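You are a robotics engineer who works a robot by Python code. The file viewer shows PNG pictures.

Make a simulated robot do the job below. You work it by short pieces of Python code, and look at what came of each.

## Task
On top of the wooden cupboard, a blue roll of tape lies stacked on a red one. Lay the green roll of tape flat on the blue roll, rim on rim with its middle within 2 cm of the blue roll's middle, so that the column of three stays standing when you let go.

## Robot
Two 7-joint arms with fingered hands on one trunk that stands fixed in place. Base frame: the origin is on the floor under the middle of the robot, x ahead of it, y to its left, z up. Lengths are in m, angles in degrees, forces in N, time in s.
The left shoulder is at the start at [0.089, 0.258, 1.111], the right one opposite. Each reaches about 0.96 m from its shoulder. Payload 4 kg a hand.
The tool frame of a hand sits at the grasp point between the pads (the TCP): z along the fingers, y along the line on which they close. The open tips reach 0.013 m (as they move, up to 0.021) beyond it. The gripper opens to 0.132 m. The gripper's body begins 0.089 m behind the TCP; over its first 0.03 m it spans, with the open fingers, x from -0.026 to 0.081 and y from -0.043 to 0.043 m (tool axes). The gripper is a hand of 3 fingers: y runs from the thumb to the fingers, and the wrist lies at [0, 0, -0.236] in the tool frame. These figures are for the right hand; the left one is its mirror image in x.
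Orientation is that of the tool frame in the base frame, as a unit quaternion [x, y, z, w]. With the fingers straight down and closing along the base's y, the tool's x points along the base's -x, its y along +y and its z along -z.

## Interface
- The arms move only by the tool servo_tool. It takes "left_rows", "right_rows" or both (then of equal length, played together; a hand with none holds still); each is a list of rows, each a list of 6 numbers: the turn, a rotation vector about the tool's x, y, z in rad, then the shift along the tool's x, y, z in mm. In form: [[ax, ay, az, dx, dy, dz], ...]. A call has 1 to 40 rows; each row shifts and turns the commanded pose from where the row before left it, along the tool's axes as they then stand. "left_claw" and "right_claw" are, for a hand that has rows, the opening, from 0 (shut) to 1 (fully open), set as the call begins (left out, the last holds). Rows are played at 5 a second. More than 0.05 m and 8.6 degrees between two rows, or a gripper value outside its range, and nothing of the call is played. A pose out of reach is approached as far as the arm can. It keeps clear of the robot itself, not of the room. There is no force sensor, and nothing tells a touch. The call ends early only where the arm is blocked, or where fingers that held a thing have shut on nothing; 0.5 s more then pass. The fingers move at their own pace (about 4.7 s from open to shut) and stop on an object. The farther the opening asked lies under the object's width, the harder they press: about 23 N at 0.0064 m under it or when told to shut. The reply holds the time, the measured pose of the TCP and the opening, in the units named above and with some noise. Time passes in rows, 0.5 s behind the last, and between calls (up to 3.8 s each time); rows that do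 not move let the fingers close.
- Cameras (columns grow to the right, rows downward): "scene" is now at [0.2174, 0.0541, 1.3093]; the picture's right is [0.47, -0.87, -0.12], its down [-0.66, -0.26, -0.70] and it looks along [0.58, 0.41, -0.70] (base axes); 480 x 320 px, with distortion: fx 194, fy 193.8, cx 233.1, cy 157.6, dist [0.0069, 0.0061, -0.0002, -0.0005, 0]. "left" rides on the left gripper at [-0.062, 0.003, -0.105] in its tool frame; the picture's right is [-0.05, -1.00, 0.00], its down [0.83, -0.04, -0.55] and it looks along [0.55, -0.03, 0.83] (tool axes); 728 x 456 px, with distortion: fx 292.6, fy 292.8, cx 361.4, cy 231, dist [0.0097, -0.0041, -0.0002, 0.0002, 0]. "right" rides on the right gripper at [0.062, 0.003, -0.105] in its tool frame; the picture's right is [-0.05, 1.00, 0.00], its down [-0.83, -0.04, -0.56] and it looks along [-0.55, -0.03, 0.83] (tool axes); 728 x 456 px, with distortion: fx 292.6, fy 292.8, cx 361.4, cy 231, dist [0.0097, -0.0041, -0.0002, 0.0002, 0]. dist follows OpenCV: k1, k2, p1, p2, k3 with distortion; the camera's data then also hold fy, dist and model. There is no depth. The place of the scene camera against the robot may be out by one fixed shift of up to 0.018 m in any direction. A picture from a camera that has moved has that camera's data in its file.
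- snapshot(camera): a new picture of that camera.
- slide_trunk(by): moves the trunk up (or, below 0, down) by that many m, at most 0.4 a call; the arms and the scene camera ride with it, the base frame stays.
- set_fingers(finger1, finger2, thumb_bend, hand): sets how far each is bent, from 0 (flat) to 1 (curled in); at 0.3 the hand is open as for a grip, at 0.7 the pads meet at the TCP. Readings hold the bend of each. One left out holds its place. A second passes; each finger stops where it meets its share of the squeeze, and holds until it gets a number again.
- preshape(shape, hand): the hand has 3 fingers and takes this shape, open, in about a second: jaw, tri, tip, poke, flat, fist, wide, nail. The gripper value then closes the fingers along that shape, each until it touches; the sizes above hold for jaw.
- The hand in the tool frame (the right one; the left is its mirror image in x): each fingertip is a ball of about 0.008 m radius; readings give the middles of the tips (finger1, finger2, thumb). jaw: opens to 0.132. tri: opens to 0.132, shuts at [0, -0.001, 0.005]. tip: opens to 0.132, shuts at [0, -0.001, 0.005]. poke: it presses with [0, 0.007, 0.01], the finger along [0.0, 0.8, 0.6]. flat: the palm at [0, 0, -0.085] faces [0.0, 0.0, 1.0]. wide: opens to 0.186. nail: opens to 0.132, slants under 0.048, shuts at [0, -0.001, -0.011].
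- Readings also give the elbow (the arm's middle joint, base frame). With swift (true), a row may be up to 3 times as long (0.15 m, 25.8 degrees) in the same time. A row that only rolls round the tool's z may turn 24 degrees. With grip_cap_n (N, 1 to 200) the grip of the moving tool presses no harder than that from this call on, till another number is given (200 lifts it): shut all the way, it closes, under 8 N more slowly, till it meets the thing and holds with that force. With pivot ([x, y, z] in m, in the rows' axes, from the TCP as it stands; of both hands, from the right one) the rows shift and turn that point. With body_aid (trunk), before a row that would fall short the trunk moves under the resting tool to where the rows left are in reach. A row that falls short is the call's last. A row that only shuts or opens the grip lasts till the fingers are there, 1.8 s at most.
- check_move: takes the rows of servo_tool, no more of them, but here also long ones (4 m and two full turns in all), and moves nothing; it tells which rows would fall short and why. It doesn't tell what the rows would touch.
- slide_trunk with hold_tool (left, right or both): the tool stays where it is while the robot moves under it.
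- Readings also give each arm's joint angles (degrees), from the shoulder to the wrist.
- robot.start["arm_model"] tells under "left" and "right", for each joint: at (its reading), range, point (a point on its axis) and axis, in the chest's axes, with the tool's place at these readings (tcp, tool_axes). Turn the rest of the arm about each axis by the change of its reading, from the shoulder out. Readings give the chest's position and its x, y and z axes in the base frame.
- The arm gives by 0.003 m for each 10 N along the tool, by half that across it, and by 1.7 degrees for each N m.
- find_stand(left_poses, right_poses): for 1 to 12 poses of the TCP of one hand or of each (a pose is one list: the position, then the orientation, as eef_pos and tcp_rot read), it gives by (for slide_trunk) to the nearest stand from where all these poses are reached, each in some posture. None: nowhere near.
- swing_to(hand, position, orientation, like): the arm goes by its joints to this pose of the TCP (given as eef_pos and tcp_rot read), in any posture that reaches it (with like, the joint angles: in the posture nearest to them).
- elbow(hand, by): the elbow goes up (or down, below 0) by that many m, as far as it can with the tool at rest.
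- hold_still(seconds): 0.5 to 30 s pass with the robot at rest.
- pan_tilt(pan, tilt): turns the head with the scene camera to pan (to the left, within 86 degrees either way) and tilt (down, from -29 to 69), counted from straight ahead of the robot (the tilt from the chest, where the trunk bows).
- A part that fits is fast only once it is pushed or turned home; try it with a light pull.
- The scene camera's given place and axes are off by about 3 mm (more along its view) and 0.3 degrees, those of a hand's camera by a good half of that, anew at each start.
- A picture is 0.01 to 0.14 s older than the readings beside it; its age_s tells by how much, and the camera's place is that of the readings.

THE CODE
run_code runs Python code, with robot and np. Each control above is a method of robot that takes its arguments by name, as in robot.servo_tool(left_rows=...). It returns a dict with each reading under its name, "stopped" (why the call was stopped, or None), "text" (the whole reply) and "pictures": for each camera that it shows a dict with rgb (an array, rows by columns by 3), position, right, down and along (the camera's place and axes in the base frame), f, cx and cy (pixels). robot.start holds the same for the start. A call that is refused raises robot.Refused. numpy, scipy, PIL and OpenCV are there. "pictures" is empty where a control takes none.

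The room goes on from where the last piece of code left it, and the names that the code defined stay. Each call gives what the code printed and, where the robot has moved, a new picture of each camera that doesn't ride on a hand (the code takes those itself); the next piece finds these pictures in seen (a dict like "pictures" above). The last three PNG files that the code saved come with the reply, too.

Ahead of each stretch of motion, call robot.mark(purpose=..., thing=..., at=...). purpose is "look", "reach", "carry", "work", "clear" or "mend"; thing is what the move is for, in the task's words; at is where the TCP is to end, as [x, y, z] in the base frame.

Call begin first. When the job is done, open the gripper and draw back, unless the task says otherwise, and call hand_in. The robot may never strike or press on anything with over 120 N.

Request:
begin()

```text
The code runs in /workdir/runs/start0.
time: 0.0
left_eef_pos: [0.3397, 0.4029, 0.9449]
left_tcp_rot: [0.001, 1.0, 0.0, -0.001]
left_grip_width: 0.1321
left_shape: jaw
left_bend: [0.3, 0.3, 0.3]
left_fingertips: [[-0.0129, 0.0742, 0.005], [0.0123, 0.0741, 0.005], [0.0, -0.0753, 0.0044]]
left_joint angles: [57.8, 119.9, -41.6, 132.7, -70.4, 80.3, -69.5]
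left_elbow: [0.001, 0.5629, 1.2363]
right_eef_pos: [0.6263, 0.1041, 0.9098]
right_tcp_rot: [0.001, 1.0, -0.001, 0.0]
right_grip_width: 0.1319
right_shape: jaw
right_bend: [0.3, 0.3, 0.3]
right_fingertips: [[0.0125, 0.0738, 0.0044], [-0.0124, 0.074, 0.0052], [-0.0002, -0.0751, 0.0049]]
right_joint angles: [87.8, -5.2, -63.6, 73.4, 65.1, -110.5, -19.7]
right_elbow: [0.4138, -0.2001, 1.0318]
trunk travel left (down, up): [-0.154, 0.308]
chest position: [0.0551, 0.0022, 1.1195]
chest axes: [[0.9699, -0.0008, -0.2433], [0.0002, 1.0, -0.0023], [0.2433, 0.0022, 0.9699]]
head pan, tilt: [29.3, 32.5]
at 0 s; pictures: scene
```

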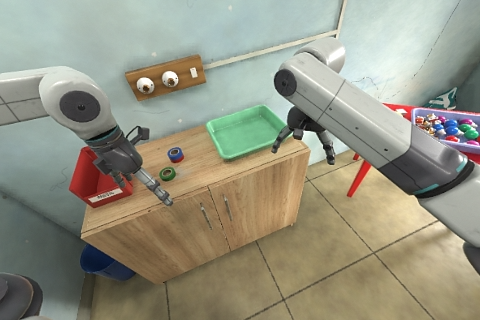

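```python
from PIL import Image
import cv2
print(robot.start.keys())
print(robot.start['arm_model'])
P={}
for c in ['scene','left','right']:
    r=robot.snapshot(camera=c)
    p=r['pictures'][c];P[c]=p
    print({k:v for k,v in p.items() if k!='rgb'})
im=Image.fromarray(P['scene']['rgb']).crop((110,110,250,220)).resize((1120,880),Image.BICUBIC);im.save('s.png')
Image.fromarray(P['left']['rgb']).save('l.png')
Image.fromarray(P['right']['rgb']).save('r.png')
```

```text
dict_keys(['stopped', 'text', 'time', 'left_eef_pos', 'left_tcp_rot', 'left_grip_width', 'left_shape', 'left_bend', 'left_fingertips', 'left_joint angles', 'left_elbow', 'right_eef_pos', 'right_tcp_rot', 'right_grip_width', 'right_shape', 'right_bend', 'right_fingertips', 'right_joint angles', 'right_elbow', 'trunk travel left (down, up)', 'chest position', 'chest axes', 'head pan, tilt', 'pictures', 'arm_model'])
{'left': {'at': [57.76, 119.85, -41.61, 132.74, -70.41, 80.28, -69.51], 'range': [[-66.0, 170.0], [-23.0, 147.0], [-147.0, 147.0], [2.0, 144.0], [-164.0, 164.0], [-115.0, 115.0], [-172.0, 172.0]], 'point': [[0.0352, 0.1821, 0.0005], [0.0352, 0.2556, 0.0007], [-0.0079, 0.3439, 0.0278], [-0.0805, 0.5603, 0.1013], [0.0402, 0.5463, 0.1219], [0.2553, 0.3978, 0.1316], [0.2688, 0.3981, 0.0783]], 'axis': [[0.0006, -1.0, -0.0022], [0.5301, -0.0016, 0.848], [0.4226, -0.8665, -0.2658], [0.1977, 0.3743, -0.906], [-0.9364, 0.3455, -0.0616], [0.3394, 0.9362, 0.0909], [-0.246, -0.0049, 0.9693]], 'slides': [False, False, False, False, False, False, False], 'tcp': [0.3134, 0.399, -0.0975], 'tool_axes': [[-0.9693, 0.0015, -0.246], [0.0002, 1.0, 0.0051], [0.246, 0.0049, -0.9693]]}, 'right': {'at': [87.83, -5.24, -63.64, 73.37, 65.11, -110.51, -19.72], 'range': [[-66.0, 170.0], [-23.0, 147.0], [-147.0, 147.0], [2.0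, 144.0], [-164.0, 164.0], [-115.0, 115.0], [-172.0, 172.0]], 'point': [[0.0354, -0.1872, -0.0003], [0.0355, -0.2607, -0.0005], [0.1369, -0.2514, -0.0039], [0.3713, -0.2014, 0.0023], [0.4283, -0.1018, 0.0473], [0.5435, 0.0991, 0.1687], [0.557, 0.0992, 0.1154]], 'axis': [[0.0006, -1.0, -0.0022], [-0.0338, 0.0022, -0.9994], [0.9952, 0.0919, -0.0334], [0.071, -0.4441, 0.8931], [0.2204, 0.8802, 0.4202], [0.9124, -0.3384, 0.2303], [0.2459, 0.0032, -0.9693]], 'slides': [False, False, False, False, False, False, False], 'tcp': [0.6016, 0.0998, -0.0603], 'tool_axes': [[-0.9693, 0.001, -0.2459], [0.0002, 1.0, 0.0034], [0.2459, 0.0032, -0.9693]]}}
{'position': array([0.2174, 0.0541, 1.3093]), 'right': array([ 0.4744, -0.8725, -0.117 ]), 'down': array([-0.6597, -0.2643, -0.7035]), 'along': array([ 0.5829,  0.4109, -0.701 ]), 'f': 194.0, 'cx': 233.1, 'cy': 157.6, 'fy': 193.8, 'dist': array([ 0.0069,  0.0061, -0.0002, -0.0005,  0.    ]), 'model': 'radial', 'age_s': 0.084}
{'position': array([0.4011, 0.405 , 1.0478]), 'right': array([ 5.120e-02, -9.987e-01, -2.000e-04]), 'down': array([-0.8298, -0.0426,  0.5564]), 'along': array([-0.5557, -0.0282, -0.8309]), 'f': 292.6, 'cx': 361.4, 'cy': 231.0, 'fy': 292.8, 'dist': array([ 0.0097, -0.0041, -0.0002,  0.0002,  0.    ]), 'model': 'radial', 'age_s': 0.073}
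{'position': array([0.5659, 0.1077, 1.0143]), 'right': array([ 0.0528,  0.9986, -0.0018]), 'down': array([ 0.8316, -0.043 ,  0.5537]), 'along': array([ 0.5528, -0.0307, -0.8328]), 'f': 292.6, 'cx': 361.4, 'cy': 231.0, 'fy': 292.8, 'dist': array([ 0.0097, -0.0041, -0.0002,  0.0002,  0.    ]), 'model': 'radial', 'age_s': 0.105}
at 0 s; pictures: s.png, l.png, r.png
```

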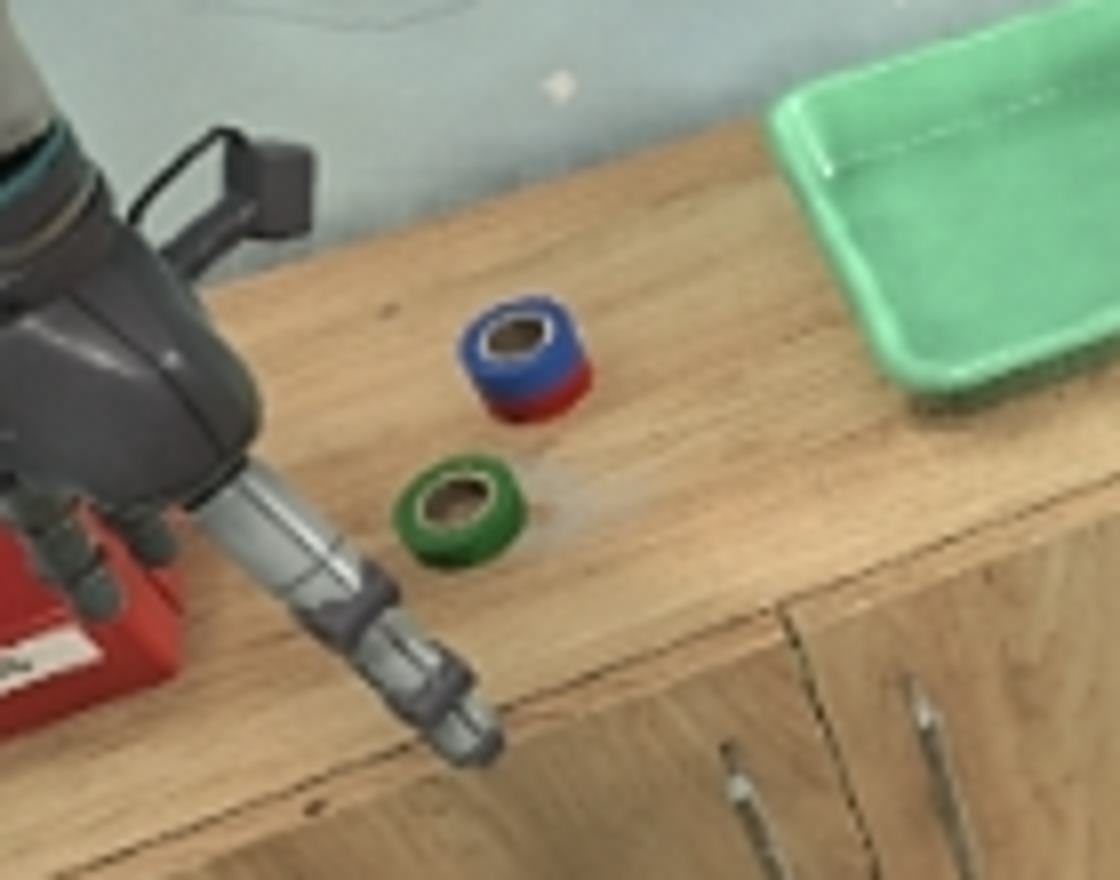

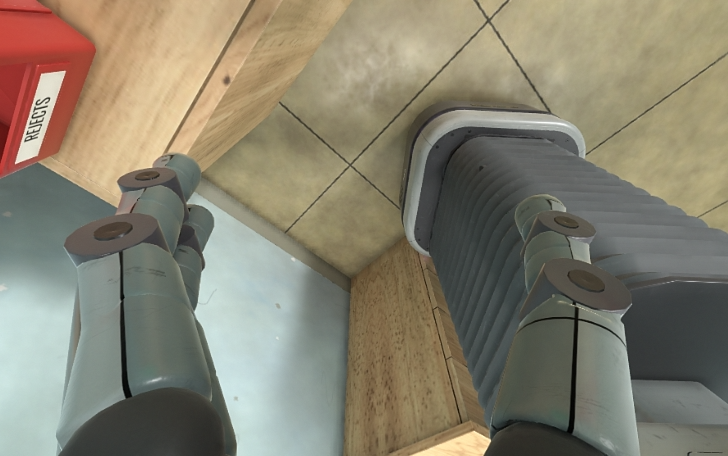

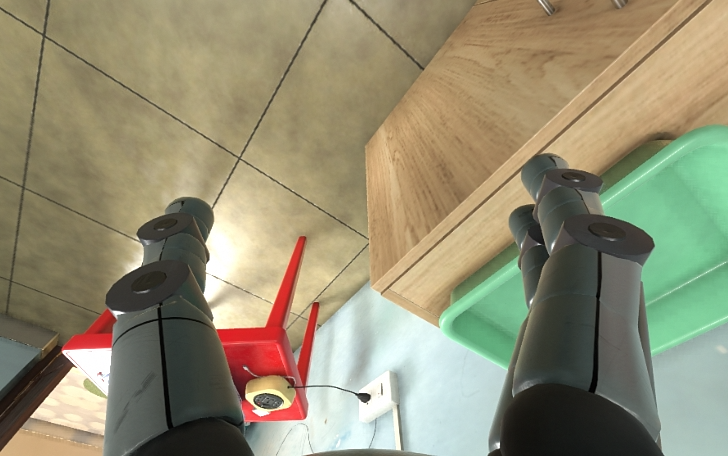

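```python
def crop(p,box,k,name):
    im=Image.fromarray(p['rgb']).crop(box).resize(((box[2]-box[0])*k,(box[3]-box[1])*k),Image.BICUBIC);im.save(name)
crop(P['scene'],(60,140,180,250),8,'s.png')
crop(P['scene'],(200,90,330,240),7,'s2.png')
def ray(p,u,v):
    K=np.array([[p['f'],0,p['cx']],[0,p['fy'],p['cy']],[0,0,1]])
    x,y=cv2.undistortPoints(np.array([[[u,v]]],float),K,np.array(p['dist']))[0,0]
    d=p['right']*x+p['down']*y+p['along']
    return np.array(p['position']),d/np.linalg.norm(d)
def onz(p,u,v,z):
    o,d=ray(p,u,v);return o+d*(z-o[2])/d[2]
def tri(*rays):
    A=0;b=0
    for o,d in rays:
        M=np.eye(3)-np.outer(d,d);A=A+M;b=b+M@o
    x=np.linalg.solve(A,b)
    return x,[np.linalg.norm(np.cross(x-o,d)) for o,d in rays]
def proj(p,X):
    X=np.atleast_2d(X)-p['position']
    Xc=np.c_[X@p['right'],X@p['down'],X@p['along']]
    K=np.array([[p['f'],0,p['cx']],[0,p['fy'],p['cy']],[0,0,1]])
    return cv2.projectPoints(Xc,np.zeros(3),np.zeros(3),K,np.array(p['dist']))[0][:,0]
Image.fromarray(P['scene']['rgb']).resize((1440,960),Image.BICUBIC).save('s3.png')
```

```text
at 0 s; pictures: s.png, s2.png, s3.png
```

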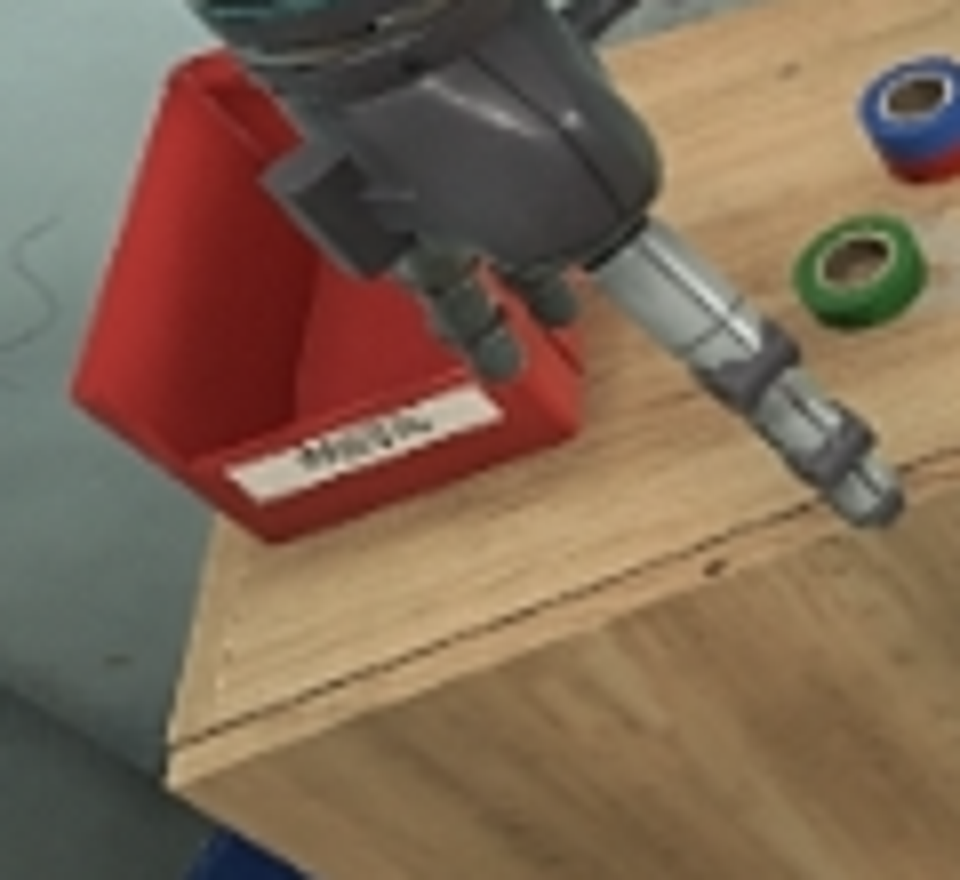

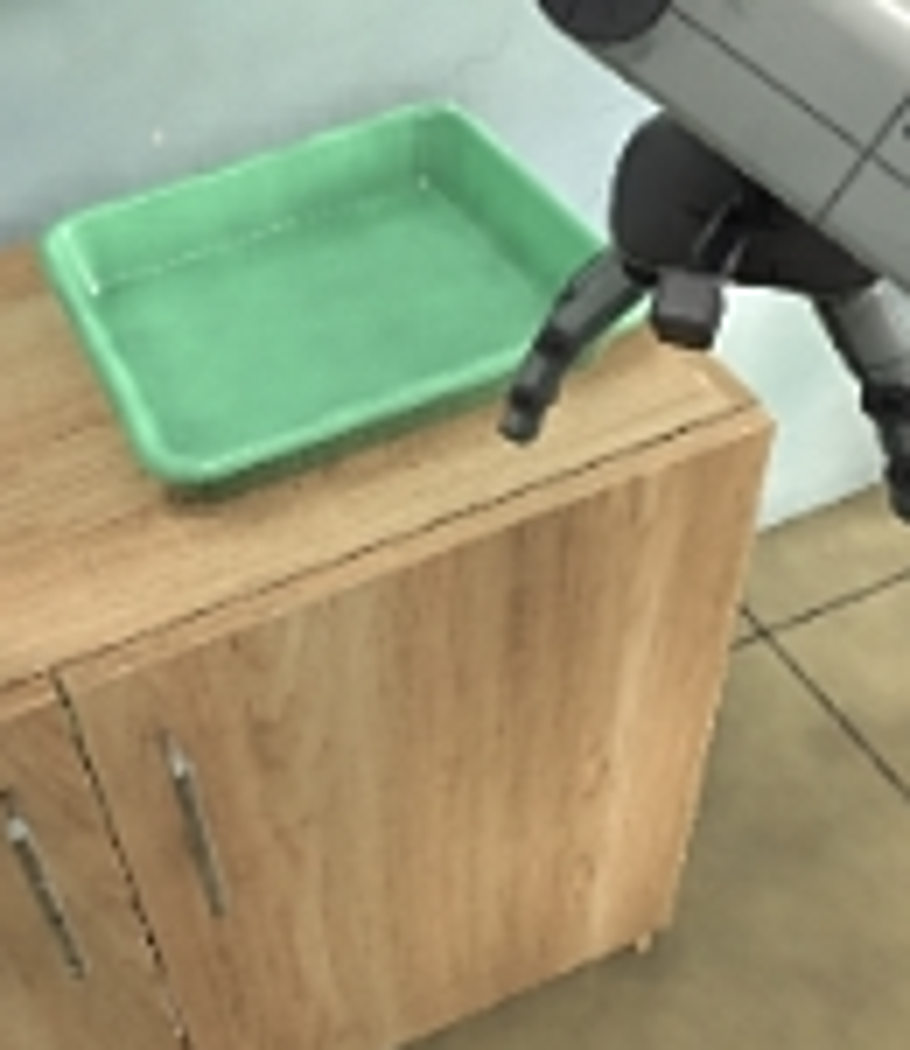

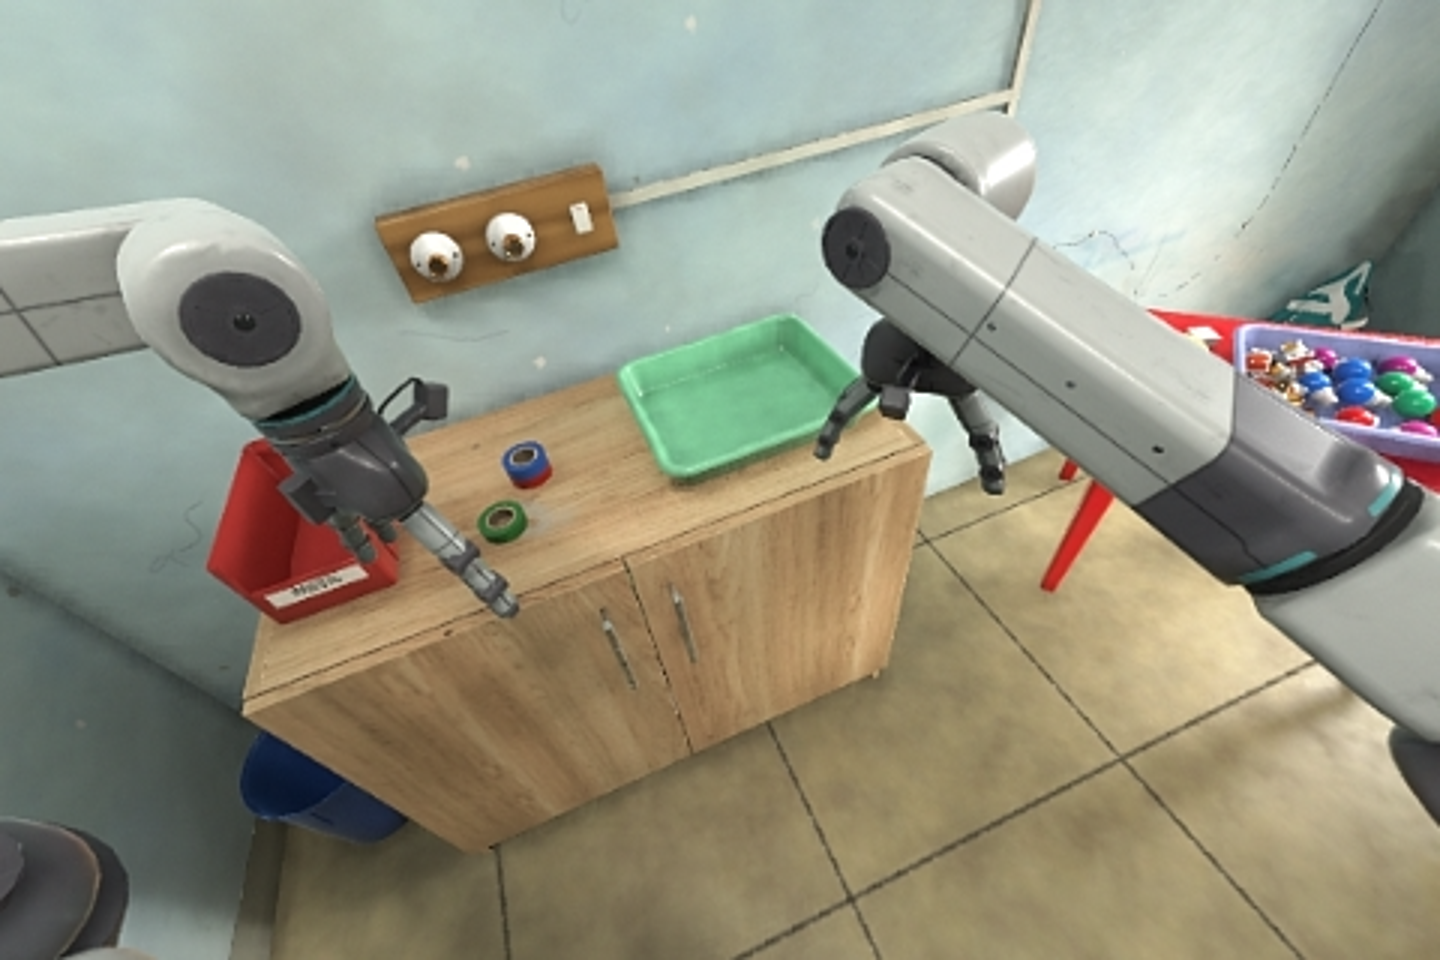

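```python
S=P['scene'];L=P['left'];Rr=P['right']
s1=lambda X,Y:(60+X/8-.5,140+Y/8-.5)
s2=lambda X,Y:(200+X/7-.5,90+Y/7-.5)
for a,b in [((714,569),(227,80)),((480,385),(41,73)),((504,414),(66,71)),((258,503),(38,157)),((224,469),(15,164)),((580,430),(96,46))]:
    print(tri(ray(S,*s1(*a)),ray(L,*b)))
for a,b in [((775,425),(372,287)),((757,403),(381,293))]:
    print(tri(ray(S,*s2(*a)),ray(Rr,*b)))
print('floor',onz(S,1124/3-.5,758/3-.5,0),onz(Rr,240,158,0),onz(S,851/3-.5,899/3-.5,0))
from scipy.spatial.transform import Rotation as Ro
for h in ['left','right']:
    R=Ro.from_quat(robot.start[h+'_tcp_rot']);t=np.array(robot.start[h+'_eef_pos'])
    tips=t+R.apply(robot.start[h+'_fingertips'])
    print(h,(proj(S,tips)+.5)*3, proj(P[h],tips))
s0=lambda X,Y:(110+X/8-.5,110+Y/8-.5)
for z in [.70,.72,.74,.76,.78]:
    print(z,onz(S,*s0(457,498),z+.02),onz(S,*s0(516,337),z+.04), np.linalg.norm(onz(S,*s0(395,520),z+.02)-onz(S,*s0(522,485),z+.02)))
```

```text
(array([0.35444412, 0.53363204, 0.73987495]), [np.float64(0.005847475528849976), np.float64(0.005847475528850015)])
(array([0.36080189, 0.65755586, 0.79274243]), [np.float64(0.006130910546240293), np.float64(0.006130910546240432)])
(array([0.36004634, 0.65379811, 0.77435658]), [np.float64(0.006560892119349429), np.float64(0.00656089211934951)])
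(array([0.27978247, 0.73090396, 0.76424427]), [np.float64(0.0068774850874049834), np.float64(0.0068774850874049245)])
(array([0.28107133, 0.73243524, 0.78717781]), [np.float64(0.007771034677636149), np.float64(0.007771034677636224)])
(array([0.37679285, 0.63908472, 0.749903  ]), [np.float64(0.006687784151341751), np.float64(0.006687784151341855)])
(array([0.76677136, 0.1061922 , 0.81096631]), [np.float64(0.0011542806717571874), np.float64(0.0011542806717573305)])
(array([0.73248415, 0.11300751, 0.85282983]), [np.float64(0.0012556845194254306), np.float64(0.001255684519425442)])
floor [ 0.9217549  -0.34928837  0.        ] [ 0.90481729 -0.34574484  0.        ] [0.45513196 0.04856103 0.        ]
left [[402.29541647 541.29020771]
 [379.24591441 562.80281474]
 [519.44013357 614.65370258]] [[170.58869509 171.99055852]
 [188.62245198 226.29857881]
 [534.82373699 218.52741495]]
right [[ 831.94291685  463.92520848]
 [ 840.33929964  448.26023609]
 [1000.7700549   498.4589502 ]] [[547.13567    171.17402046]
 [529.64280109 223.76617038]
 [187.41753095 215.15076435]]
0.7 [0.52554478 0.62509552 0.72      ] [0.62319077 0.65946242 0.74      ] 0.06760059732765893
0.72 [0.51508679 0.60571675 0.74      ] [0.60893499 0.63819552 0.76      ] 0.06530632964302772
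0.74 [0.50462879 0.58633798 0.76      ] [0.59467921 0.61692861 0.78      ] 0.06301206195839654
0.76 [0.4941708  0.56695921 0.78      ] [0.58042343 0.59566171 0.8       ] 0.06071779427376534
0.78 [0.48371281 0.54758044 0.8       ] [0.56616765 0.5743948  0.82      ] 0.058423526589134064
at 0 s; pictures: none, as the robot has not moved
```

```python
from scipy.optimize import least_squares
tipsW={h:np.array(robot.start[h+'_eef_pos'])+Ro.from_quat(robot.start[h+'_tcp_rot']).apply(robot.start[h+'_fingertips']) for h in ['left','right']}
obs=[(tipsW['left'][0],s1(555,302)),(tipsW['left'][1],s1(497,357)),(tipsW['left'][2],s1(874,497)),(tipsW['right'][0],s2(520,425)),(tipsW['right'][2],(993/3-.5,485/3-.5))]
pairs=[(s1(*a),L,b) for a,b in [((714,569),(227,80)),((480,385),(41,73)),((504,414),(66,71)),((258,503),(38,157)),((224,469),(15,164)),((580,430),(96,46))]]+[(s2(*a),Rr,b) for a,b in [((775,425),(372,287)),((757,403),(381,293))]]
def shifted(p,s):
    q=dict(p);q['position']=np.array(p['position'])+s;return q
def res(s):
    q=shifted(S,s);r=[]
    for X,uv in obs:r+=list(proj(q,X)[0]-uv)
    for a,p,b in pairs:
        x,e=tri(ray(q,*a),ray(p,*b));r.append(e[0]*2/0.7*194)
    return r
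o=least_squares(res,[0,0,0.001]);print(o.x,np.round(o.fun,1));sh=o.x
S2=shifted(S,sh)
for a,p,b in pairs:print(tri(ray(S2,*a),ray(p,*b)))
for z in [.74,.76,.78]:
    print(z,onz(S2,*s0(457,498),z+.02),onz(S2,*s0(516,337),z+.04))
    print('  corners',onz(S2,*s1(170,785),z),onz(S2,*s2(775,425),z),onz(Rr,372,287,z),'back',onz(S2,*s0(210,290),z),onz(S2,*s0(760,118),z))
```

```text
[ 0.00140938 -0.00743033 -0.01193839] [ 0.2 -0.7 -0.5 -0.4 -0.8 -0.8  0.5  0.6  0.5  1.   0.6  0.3  0.   0.1
  0.4  0.4  0.4  0.5]
(array([0.35511989, 0.53896749, 0.71793502]), [np.float64(0.0010720611769921879), np.float64(0.0010720611769921655)])
(array([0.36172151, 0.66239182, 0.77864471]), [np.float64(0.000560317480780726), np.float64(0.0005603174807806528)])
(array([0.36104087, 0.66051873, 0.7578112 ]), [np.float64(6.781563033884914e-05), np.float64(6.781563033878628e-05)])
(array([0.28008366, 0.72900783, 0.75670442]), [np.float64(0.00011409160210866612), np.float64(0.00011409160210849855)])
(array([0.28160762, 0.72903595, 0.78093956]), [np.float64(0.0007408781134780506), np.float64(0.0007408781134779361)])
(array([0.37874952, 0.64996066, 0.72745943]), [np.float64(0.0007437175118819795), np.float64(0.0007437175118821035)])
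(array([0.85123259, 0.10617795, 0.72438832]), [np.float64(0.0006595054194795855), np.float64(0.0006595054194795706)])
(array([0.83913687, 0.11718144, 0.74823295]), [np.float64(0.0009079287531429809), np.float64(0.0009079287531429063)])
0.74 [0.4997956  0.56734009 0.76      ] [0.58757904 0.59680366 0.78      ]
  corners [0.18413362 0.6556955  0.74      ] [0.83473895 0.10418545 0.74      ] [0.83519158 0.10665709 0.74      ] back [0.57737506 0.8493961  0.74      ] [0.83924326 0.62591848 0.74      ]
0.76 [0.4893376  0.54796132 0.78      ] [0.57332326 0.57553676 0.8       ]
  corners [0.1853779  0.63384162 0.76      ] [0.81263733 0.10212159 0.76      ] [0.81555676 0.10673313 0.76      ] back [0.56450853 0.82059159 0.76      ] [0.81698002 0.6051331  0.76      ]
0.78 [0.47887961 0.52858255 0.8       ] [0.55906748 0.55426985 0.82      ]
  corners [0.18662218 0.61198773 0.78      ] [0.79053572 0.10005773 0.78      ] [0.79592194 0.10680917 0.78      ] back [0.55164199 0.79178708 0.78      ] [0.79471678 0.58434771 0.78      ]
at 0 s; pictures: none, as the robot has not moved
```

```python
from scipy.spatial.transform import Slerp
from scipy.interpolate import BSpline
def Rdown(yaw):return Ro.from_euler('z',yaw,degrees=True)*Ro.from_quat([0,1,0,0])
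def pose(r,h='left'):return np.array(r[h+'_eef_pos']),Ro.from_quat(r[h+'_tcp_rot'])
from math import comb
def path(p0,R0,ctrl,R1,n):
    C=np.array([p0]+list(ctrl),float);m=len(C)-1
    u=np.linspace(0,1,400)
    B=sum(comb(m,i)*np.outer(u**i*(1-u)**(m-i),C[i]) for i in range(m+1))
    s=np.r_[0,np.cumsum(np.linalg.norm(np.diff(B,axis=0),axis=1))]
    t=np.linspace(0,1,n+1);e=0.5-0.5*np.cos(np.pi*t)
    ps=np.c_[[np.interp(e*s[-1],s,B[:,k]) for k in range(3)]].T
    Rs=Slerp([0,1],Ro.concatenate([R0,R1]))(np.clip(e,0,1))
    return ps,Rs
def rows(ps,Rs):
    return [list(map(float,np.r_[(Rs[i].inv()*Rs[i+1]).as_rotvec(),1000*Rs[i].inv().apply(ps[i+1]-ps[i])])) for i in range(len(ps)-1)]
p0,R0=pose(robot.start)
RG=Rdown(20)
ps,Rs=path(p0,R0,[[0.49,0.56,0.93],[0.508,0.582,0.85]],RG,13)
rw=rows(ps,Rs);print(np.round(rw,3))
extra=rows(np.array([[0.508,0.582,0.85],[0.508,0.582,0.745],[0.508,0.582,0.82],[0.6,0.615,0.82],[0.6,0.615,0.785],[0.6,0.615,0.9]]),[RG]*6)
print(robot.check_move(left_rows=rw+extra)['text'])
```

```text
[[ 0.0000e+00 -0.0000e+00 -5.0000e-03 -2.7560e+00  2.8920e+00  2.7500e-01]
 [ 0.0000e+00 -0.0000e+00 -1.5000e-02 -8.1460e+00  8.4640e+00  8.8800e-01]
 [ 0.0000e+00 -0.0000e+00 -2.4000e-02 -1.3230e+01  1.3351e+01  1.6870e+00]
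 [ 0.0000e+00 -0.0000e+00 -3.2000e-02 -1.7799e+01  1.7139e+01  2.7840e+00]
 [ 0.0000e+00 -0.0000e+00 -3.7000e-02 -2.1574e+01  1.9532e+01  4.2690e+00]
 [ 0.0000e+00 -0.0000e+00 -4.1000e-02 -2.4213e+01  2.0381e+01  6.2020e+00]
 [ 0.0000e+00 -0.0000e+00 -4.2000e-02 -2.5333e+01  1.9685e+01  8.5890e+00]
 [ 0.0000e+00 -0.0000e+00 -4.1000e-02 -2.4544e+01  1.7570e+01  1.1320e+01]
 [ 0.0000e+00 -0.0000e+00 -3.7000e-02 -2.1534e+01  1.4260e+01  1.4011e+01]
 [ 0.0000e+00 -0.0000e+00 -3.2000e-02 -1.6343e+01  1.0136e+01  1.5690e+01]
 [ 0.0000e+00 -0.0000e+00 -2.4000e-02 -1.0031e+01  5.9620e+00  1.4783e+01]
 [ 0.0000e+00 -0.0000e+00 -1.5000e-02 -4.6530e+00  2.7340e+00  1.0457e+01]
 [ 0.0000e+00 -0.0000e+00 -5.0000e-03 -1.2430e+00  7.3600e-01  3.7340e+00]]
every row is in reach
left fingertips at the last pose, as now bent (base frame): [[0.584, 0.688, 0.897], [0.561, 0.68, 0.897], [0.624, 0.544, 0.898]]
at 0 s; pictures: scene
```

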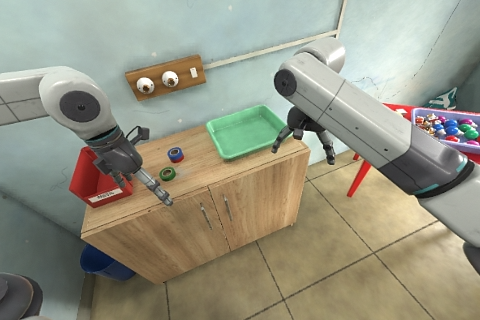

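```python
robot.mark(purpose='reach',thing='green roll of tape',at=[0.508,0.582,0.75])
r=robot.servo_tool(left_rows=rw,left_claw=0.78);print(r['text'])
r1=robot.snapshot(camera='left');L1=r1['pictures']['left']
Image.fromarray(L1['rgb']).resize((1456,912),Image.BICUBIC).save('l.png')
print({k:v for k,v in L1.items() if k!='rgb'})
```

```text
time: 3.7
left_eef_pos: [0.5046, 0.5824, 0.8512]
left_tcp_rot: [-0.173, 0.985, 0.002, 0.003]
left_grip_width: 0.1022
left_shape: jaw
left_bend: [0.39, 0.39, 0.39]
left_fingertips: [[-0.012, 0.0587, 0.0045], [0.0116, 0.0594, 0.0051], [0.0001, -0.0596, 0.0044]]
left_joint angles: [41.5, 88.2, -28.7, 86.9, -91.8, 88.4, -72.3]
left_elbow: [0.125, 0.5976, 1.101]
right_eef_pos: [0.6261, 0.1041, 0.91]
right_tcp_rot: [0.001, 1.0, -0.001, 0.0]
right_grip_width: 0.1319
right_shape: jaw
right_bend: [0.3, 0.3, 0.3]
right_fingertips: [[0.0125, 0.0738, 0.0044], [-0.0124, 0.074, 0.0052], [-0.0002, -0.0751, 0.0049]]
right_joint angles: [87.8, -5.1, -63.6, 73.6, 65.1, -110.7, -19.6]
right_elbow: [0.4181, -0.1985, 1.0329]
left joints allow a turn about the tool's z of: [100.0, -240.0]
trunk travel left (down, up): [-0.154, 0.308]
chest position: [0.0551, 0.0023, 1.1179]
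chest axes: [[0.9698, -0.0007, -0.2438], [0.0, 1.0, -0.0027], [0.2438, 0.0026, 0.9698]]
head pan, tilt: [29.3, 32.5]
{'position': array([0.5619, 0.6048, 0.9562]), 'right': array([ 0.3893, -0.9211, -0.0022]), 'down': array([-0.7676, -0.3257,  0.552 ]), 'along': array([-0.5092, -0.2132, -0.8339]), 'f': 292.6, 'cx': 361.4, 'cy': 231.0, 'fy': 292.8, 'dist': array([ 0.0097, -0.0041, -0.0002,  0.0002,  0.    ]), 'model': 'radial', 'age_s': 0.098}
at 4 s; pictures: scene, l.png
```

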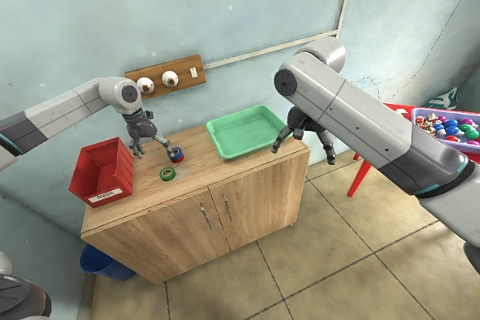

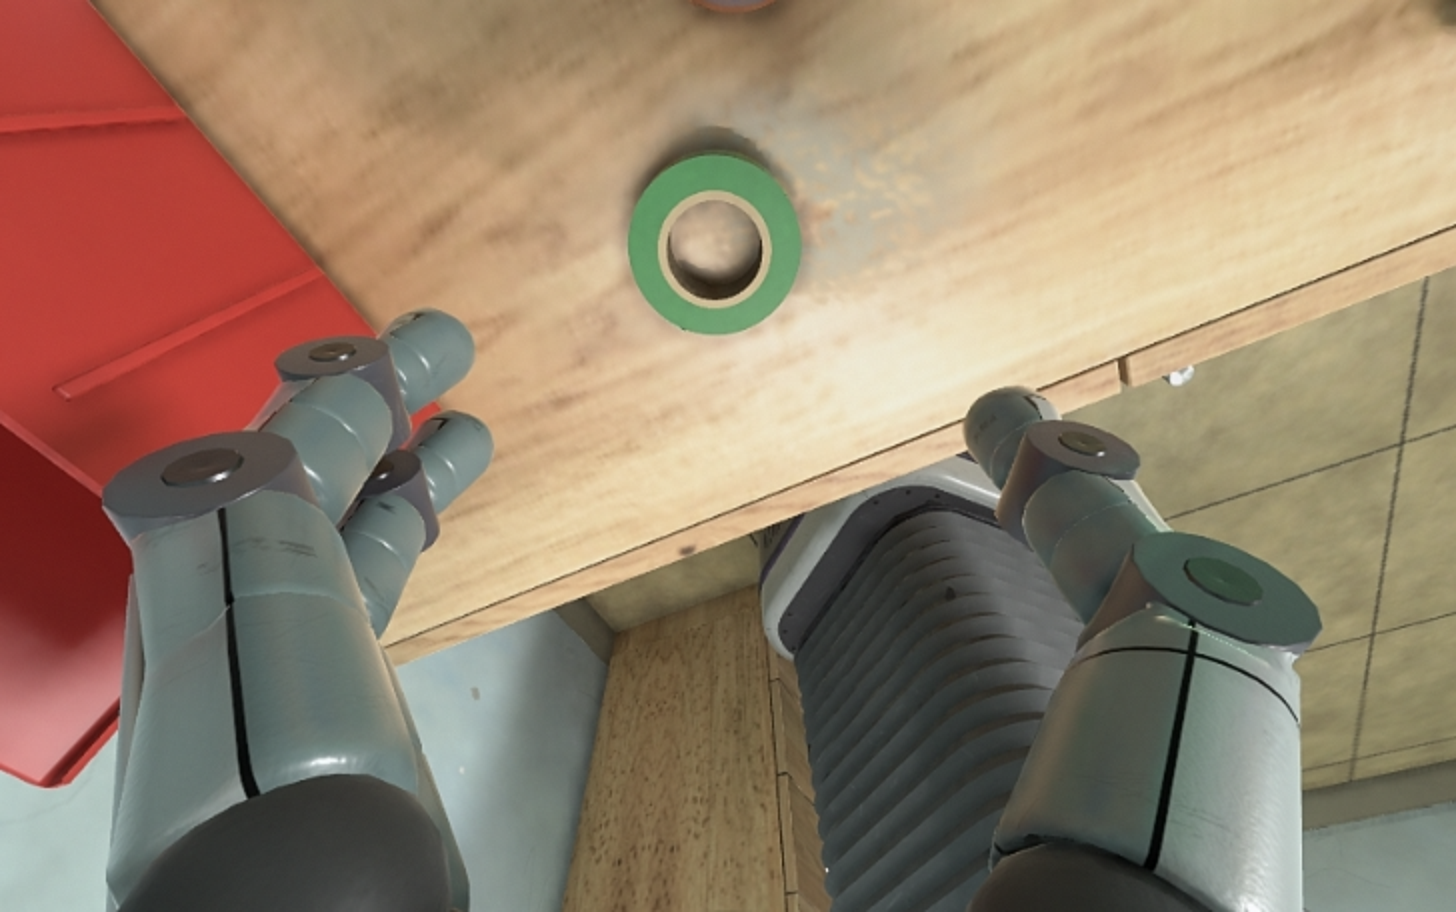

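```python
h2=lambda X,Y:(X/2-.5,Y/2-.5)
print('knot L-L1',tri(ray(L,227,80),ray(L1,*h2(686,551))))
print('knot 3',tri(ray(L,227,80),ray(L1,*h2(686,551)),ray(S2,*s1(714,569))))
print('door gap',tri(ray(L1,*h2(1122,358)),ray(S2,*s0(783,605))))
print('green',tri(ray(L1,*h2(715,250)),ray(S2,*s0(457,498))))
def circ(pts):
    A=np.c_[2*pts[:,:2],np.ones(len(pts))];b=(pts[:,:2]**2).sum(1)
    x=np.linalg.lstsq(A,b,rcond=None)[0];rr=np.sqrt(x[2]+x[0]**2+x[1]**2)
    return x[:2],rr,np.std(np.linalg.norm(pts[:,:2]-x[:2],axis=1))
def greenc(p):
    im=p['rgb'].astype(int);m=((im[...,1]-im[...,0]>20)&(im[...,1]-im[...,2]>25)).astype(np.uint8)
    cs,hh=cv2.findContours(m,cv2.RETR_CCOMP,cv2.CHAIN_APPROX_NONE)
    return sorted(cs,key=cv2.contourArea)[::-1][:2]
for z in [.735,.74,.745,.75]:
    print(z,[circ(np.array([onz(L1,u,v,z) for u,v in c[:,0]])) for c in greenc(L1)])
crop(L1,(290,0,430,180),6,'l.png')
r1b=robot.snapshot(camera='left');print(r1b['left_eef_pos'],r1b['left_tcp_rot'])
Sb=robot.snapshot(camera='scene')['pictures']['scene'];crop(Sb,(110,110,250,220),8,'s.png');print(Sb['position'])
t,R=pose(r1b);tp=t+R.apply(r1b['left_fingertips']);print((proj(shifted(Sb,sh),tp)+.5-110)*8,(proj(L1,tp)+.5)*2)
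```

```text
knot L-L1 (array([0.35513601, 0.5395486 , 0.71630658]), [np.float64(0.0008600993979511929), np.float64(0.0008600993979512626)])
knot 3 (array([0.35505484, 0.5398377 , 0.71685076]), [np.float64(0.0013219620541512584), np.float64(0.00043658506312698744), np.float64(0.0009049253714882388)])
door gap (array([0.53372363, 0.40690526, 0.71852537]), [np.float64(0.0006763733059911987), np.float64(0.0006763733059911303)])
green (array([0.51162082, 0.58804876, 0.73820016]), [np.float64(0.0005818982565150799), np.float64(0.0005818982565150504)])
0.735 [(array([0.51081265, 0.58732345]), np.float64(0.031169798976143914), np.float64(0.0002348540643444999)), (array([0.51041728, 0.58715998]), np.float64(0.021221202421103907), np.float64(0.00018478249714721384))]
0.74 [(array([0.51196743, 0.58771849]), np.float64(0.030465237516481752), np.float64(0.0002295454281703476)), (array([0.511581  , 0.58755872]), np.float64(0.020741518822089636), np.float64(0.00018060567759144348))]
0.745 [(array([0.51312221, 0.58811352]), np.float64(0.02976067605679593), np.float64(0.00022423679199619362)), (array([0.51274471, 0.58795745]), np.float64(0.020261835223057585), np.float64(0.00017642885803567388))]
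0.75 [(array([0.51427699, 0.58850856]), np.float64(0.029056114597123886), np.float64(0.0002189281558220415)), (array([0.51390843, 0.58835619]), np.float64(0.01978215162402049), np.float64(0.00017225203847990507))]
Traceback (most recent call last):
  File "code7", line 18, in <module>
    r1b=robot.snapshot(camera='left');print(r1b['left_eef_pos'],r1b['left_tcp_rot'])
                                            ~~~^^^^^^^^^^^^^^^^
KeyError: 'left_eef_pos'
at 4 s; pictures: l.png
```

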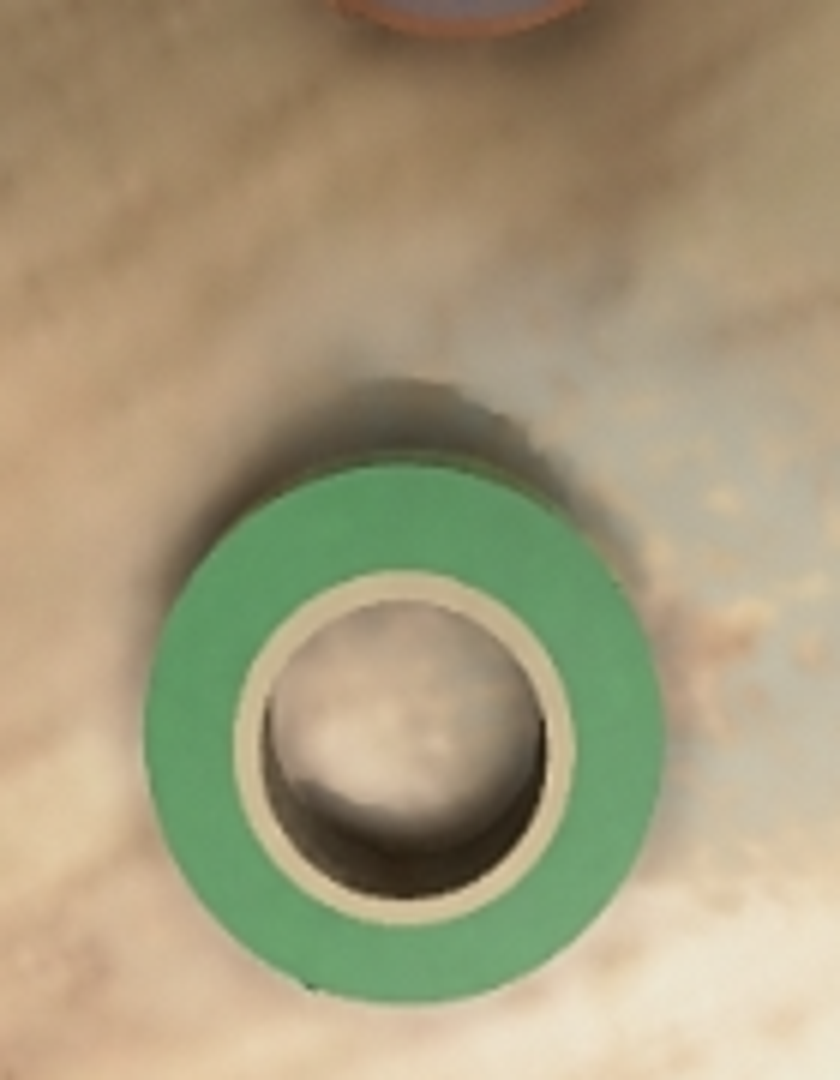

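```python
c6=lambda X,Y:(290+X/6-.5,Y/6-.5)
a=onz(L1,*c6(405,899),.739)
print(tri((a,np.array([0,0,1.])),ray(L1,*c6(405,850))))
a=onz(S2,*s0(472,548),.739);print(tri((a,np.array([0,0,1.])),ray(S2,*s0(482,565))))
for z in [.755,.758,.762]:
    b=onz(S2,*s0(516,337),z);e=onz(L1,*c6(460,22),z);print(z,b,e,np.linalg.norm(b-e))
def overlay(p,box,k,rings,name):
    im=np.array(Image.fromarray(p['rgb']).crop(box).resize(((box[2]-box[0])*k,(box[3]-box[1])*k),Image.BICUBIC))
    th=np.linspace(0,2*np.pi,60)
    for c,rad,col in rings:
        X=np.array(c)+rad*np.c_[np.cos(th),np.sin(th),0*th]
        uv=(proj(p,X)+.5-box[:2])*k
        cv2.polylines(im,[np.round(uv).astype(np.int32)],True,col,1,cv2.LINE_AA)
    Image.fromarray(im).save(name)
g=onz(S2,*s0(457,498),.739);b=onz(S2,*s0(516,337),.758)
Z=np.array([0,0,1.])
overlay(S2,(150,138,195,188),20,[(g,.0305,(255,255,0)),(g-.019*Z,.0305,(255,0,255)),(b,.0305,(255,255,0)),(b-.019*Z,.0305,(0,255,255)),(b-.038*Z,.0305,(255,0,255))],'o.png')
Sb=robot.snapshot(camera='scene')['pictures']['scene'];crop(Sb,(110,110,250,220),8,'s.png');print(Sb['position'])
t,R=pose(r);tp=t+R.apply(r['left_fingertips']);print((proj(shifted(Sb,sh),tp)+.5-110)*8,(proj(L1,tp)+.5)*2)
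print(r1b['text'], r1b['pictures']['left']['position'])
```

```text
(array([0.49562419, 0.58106472, 0.71842589]), [np.float64(0.00015186742206210293), np.float64(0.000151867422062223)])
(array([0.48878496, 0.55731191, 0.72547242]), [np.float64(0.00010696461370328563), np.float64(0.00010696461370333585)])
0.755 [0.60539876 0.62338729 0.755     ] [0.5764929  0.60865896 0.755     ] 0.032441840650688315
0.758 [0.6032604  0.62019725 0.758     ] [0.57627531 0.60860142 0.758     ] 0.02937104844161976
0.762 [0.60040924 0.61594387 0.762     ] [0.57598519 0.6085247  0.762     ] 0.025526034309327154
[0.2181 0.0547 1.3092]
[[266.27611885 334.74665423]
 [241.1577847  371.70343336]
 [492.87927    358.8502149 ]] [[425.43544233 354.13346393]
 [448.06712517 451.8919895 ]
 [992.01652344 432.99551147]]
taken [0.5619 0.6048 0.9562]
at 4 s; pictures: o.png, s.png
```

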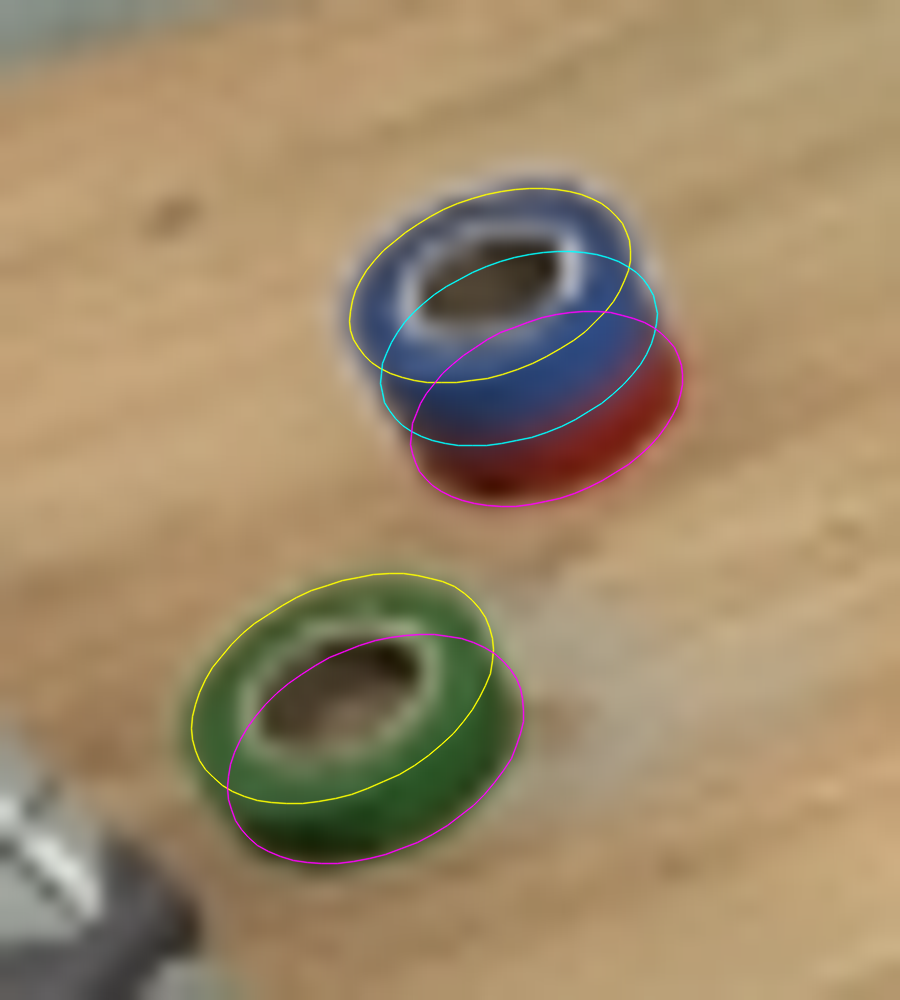

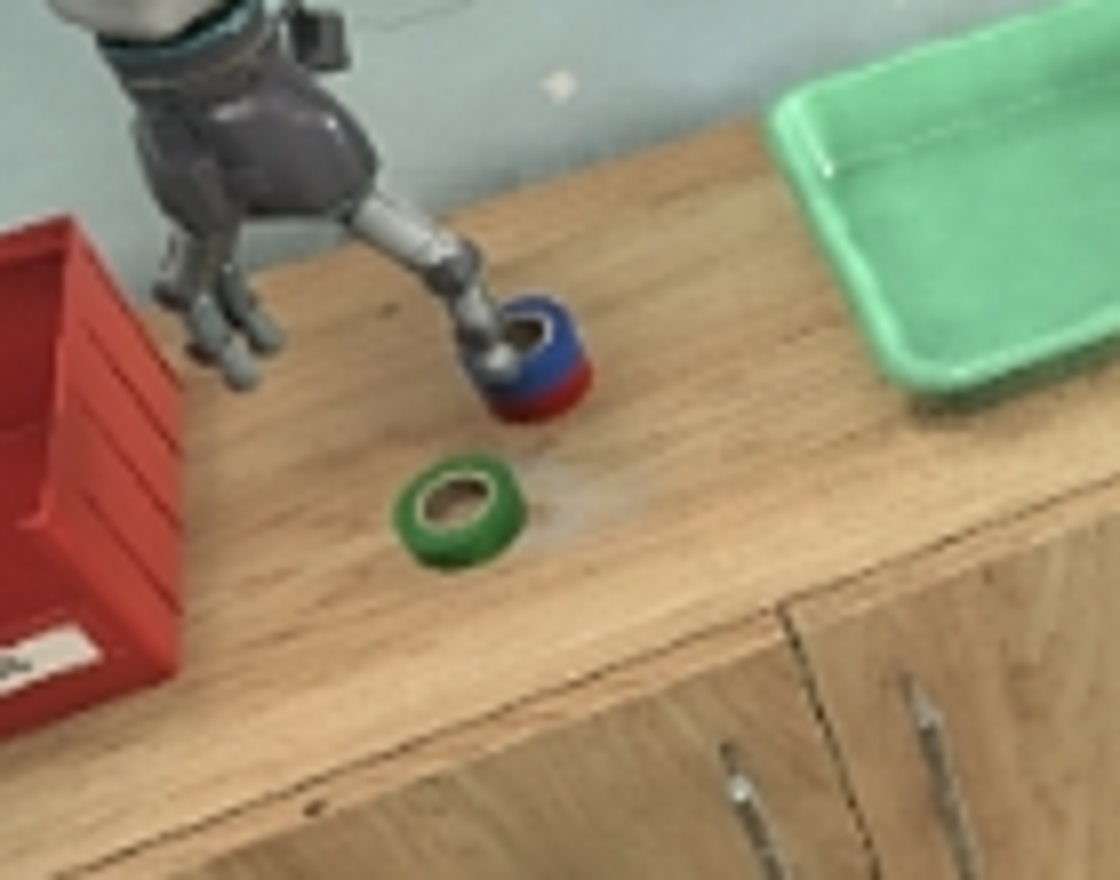

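```python
p0,R0=pose(r)
G=np.array([0.5112,0.5874,0.7355])
robot.mark(purpose='reach',thing='green roll of tape',at=G.tolist())
ps,Rs=path(p0,R0,[G+[0,0,0.06],G],R0,9)
r=robot.servo_tool(left_rows=rows(ps,Rs),left_claw=0.68);print(r['text'][:420],r['stopped'])
L2=robot.snapshot(camera='left')['pictures']['left']
Image.fromarray(L2['rgb']).resize((1456,912),Image.BICUBIC).save('l.png')
for z in [.734,.736,.738,.74,.742]:
    print(z,[circ(np.array([onz(p,u,v,z) for u,v in greenc(p)[1][:,0]])) for p in (L1,L2)])
```

```text
time: 6.0
left_eef_pos: [0.513, 0.5867, 0.7497]
left_tcp_rot: [-0.175, 0.984, 0.021, 0.005]
left_grip_width: 0.0863
left_shape: jaw
left_bend: [0.42, 0.43, 0.44]
left_fingertips: [[-0.0125, 0.0542, 0.0033], [0.0114, 0.0521, 0.0056], [-0.0007, -0.0535, 0.0037]]
left_joint angles: [37.8, 80.3, -32.6, 81.6, -100.0, 80.2, -72.6]
left_elbow: [0.1416, 0.5917, 1.0557]
right_eef_pos: [0.6268, 0.1036, 0.9099]
right_tcp_rot: [ None
0.734 [(array([0.51018454, 0.58708024]), np.float64(0.02131713914091744), np.float64(0.00018561786105836516)), (array([0.54744992, 0.65549862]), np.float64(0.00033272599889308985), np.float64(2.492947442641991e-05))]
0.736 [(array([0.51065003, 0.58723973]), np.float64(0.02112526570130604), np.float64(0.0001839471332360617)), (array([0.54782242, 0.65468864]), np.float64(0.00032718056491094956), np.float64(2.4513983185994767e-05))]
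0.738 [(array([0.51111551, 0.58739922]), np.float64(0.020933392261694547), np.float64(0.000182276405413752)), (array([0.54819492, 0.65387867]), np.float64(0.00032163513129719726), np.float64(2.4098491945586046e-05))]
0.74 [(array([0.511581  , 0.58755872]), np.float64(0.020741518822089636), np.float64(0.00018060567759144348)), (array([0.54856742, 0.65306869]), np.float64(0.0003160896984224584), np.float64(2.368300070508886e-05))]
0.742 [(array([0.51204648, 0.58771821]), np.float64(0.020549645382463136), np.float64(0.0001789349497691335)), (array([0.54893992, 0.65225871]), np.float64(0.000310544264896288), np.float64(2.3267509464695528e-05))]
at 6 s; pictures: scene, l.png
```

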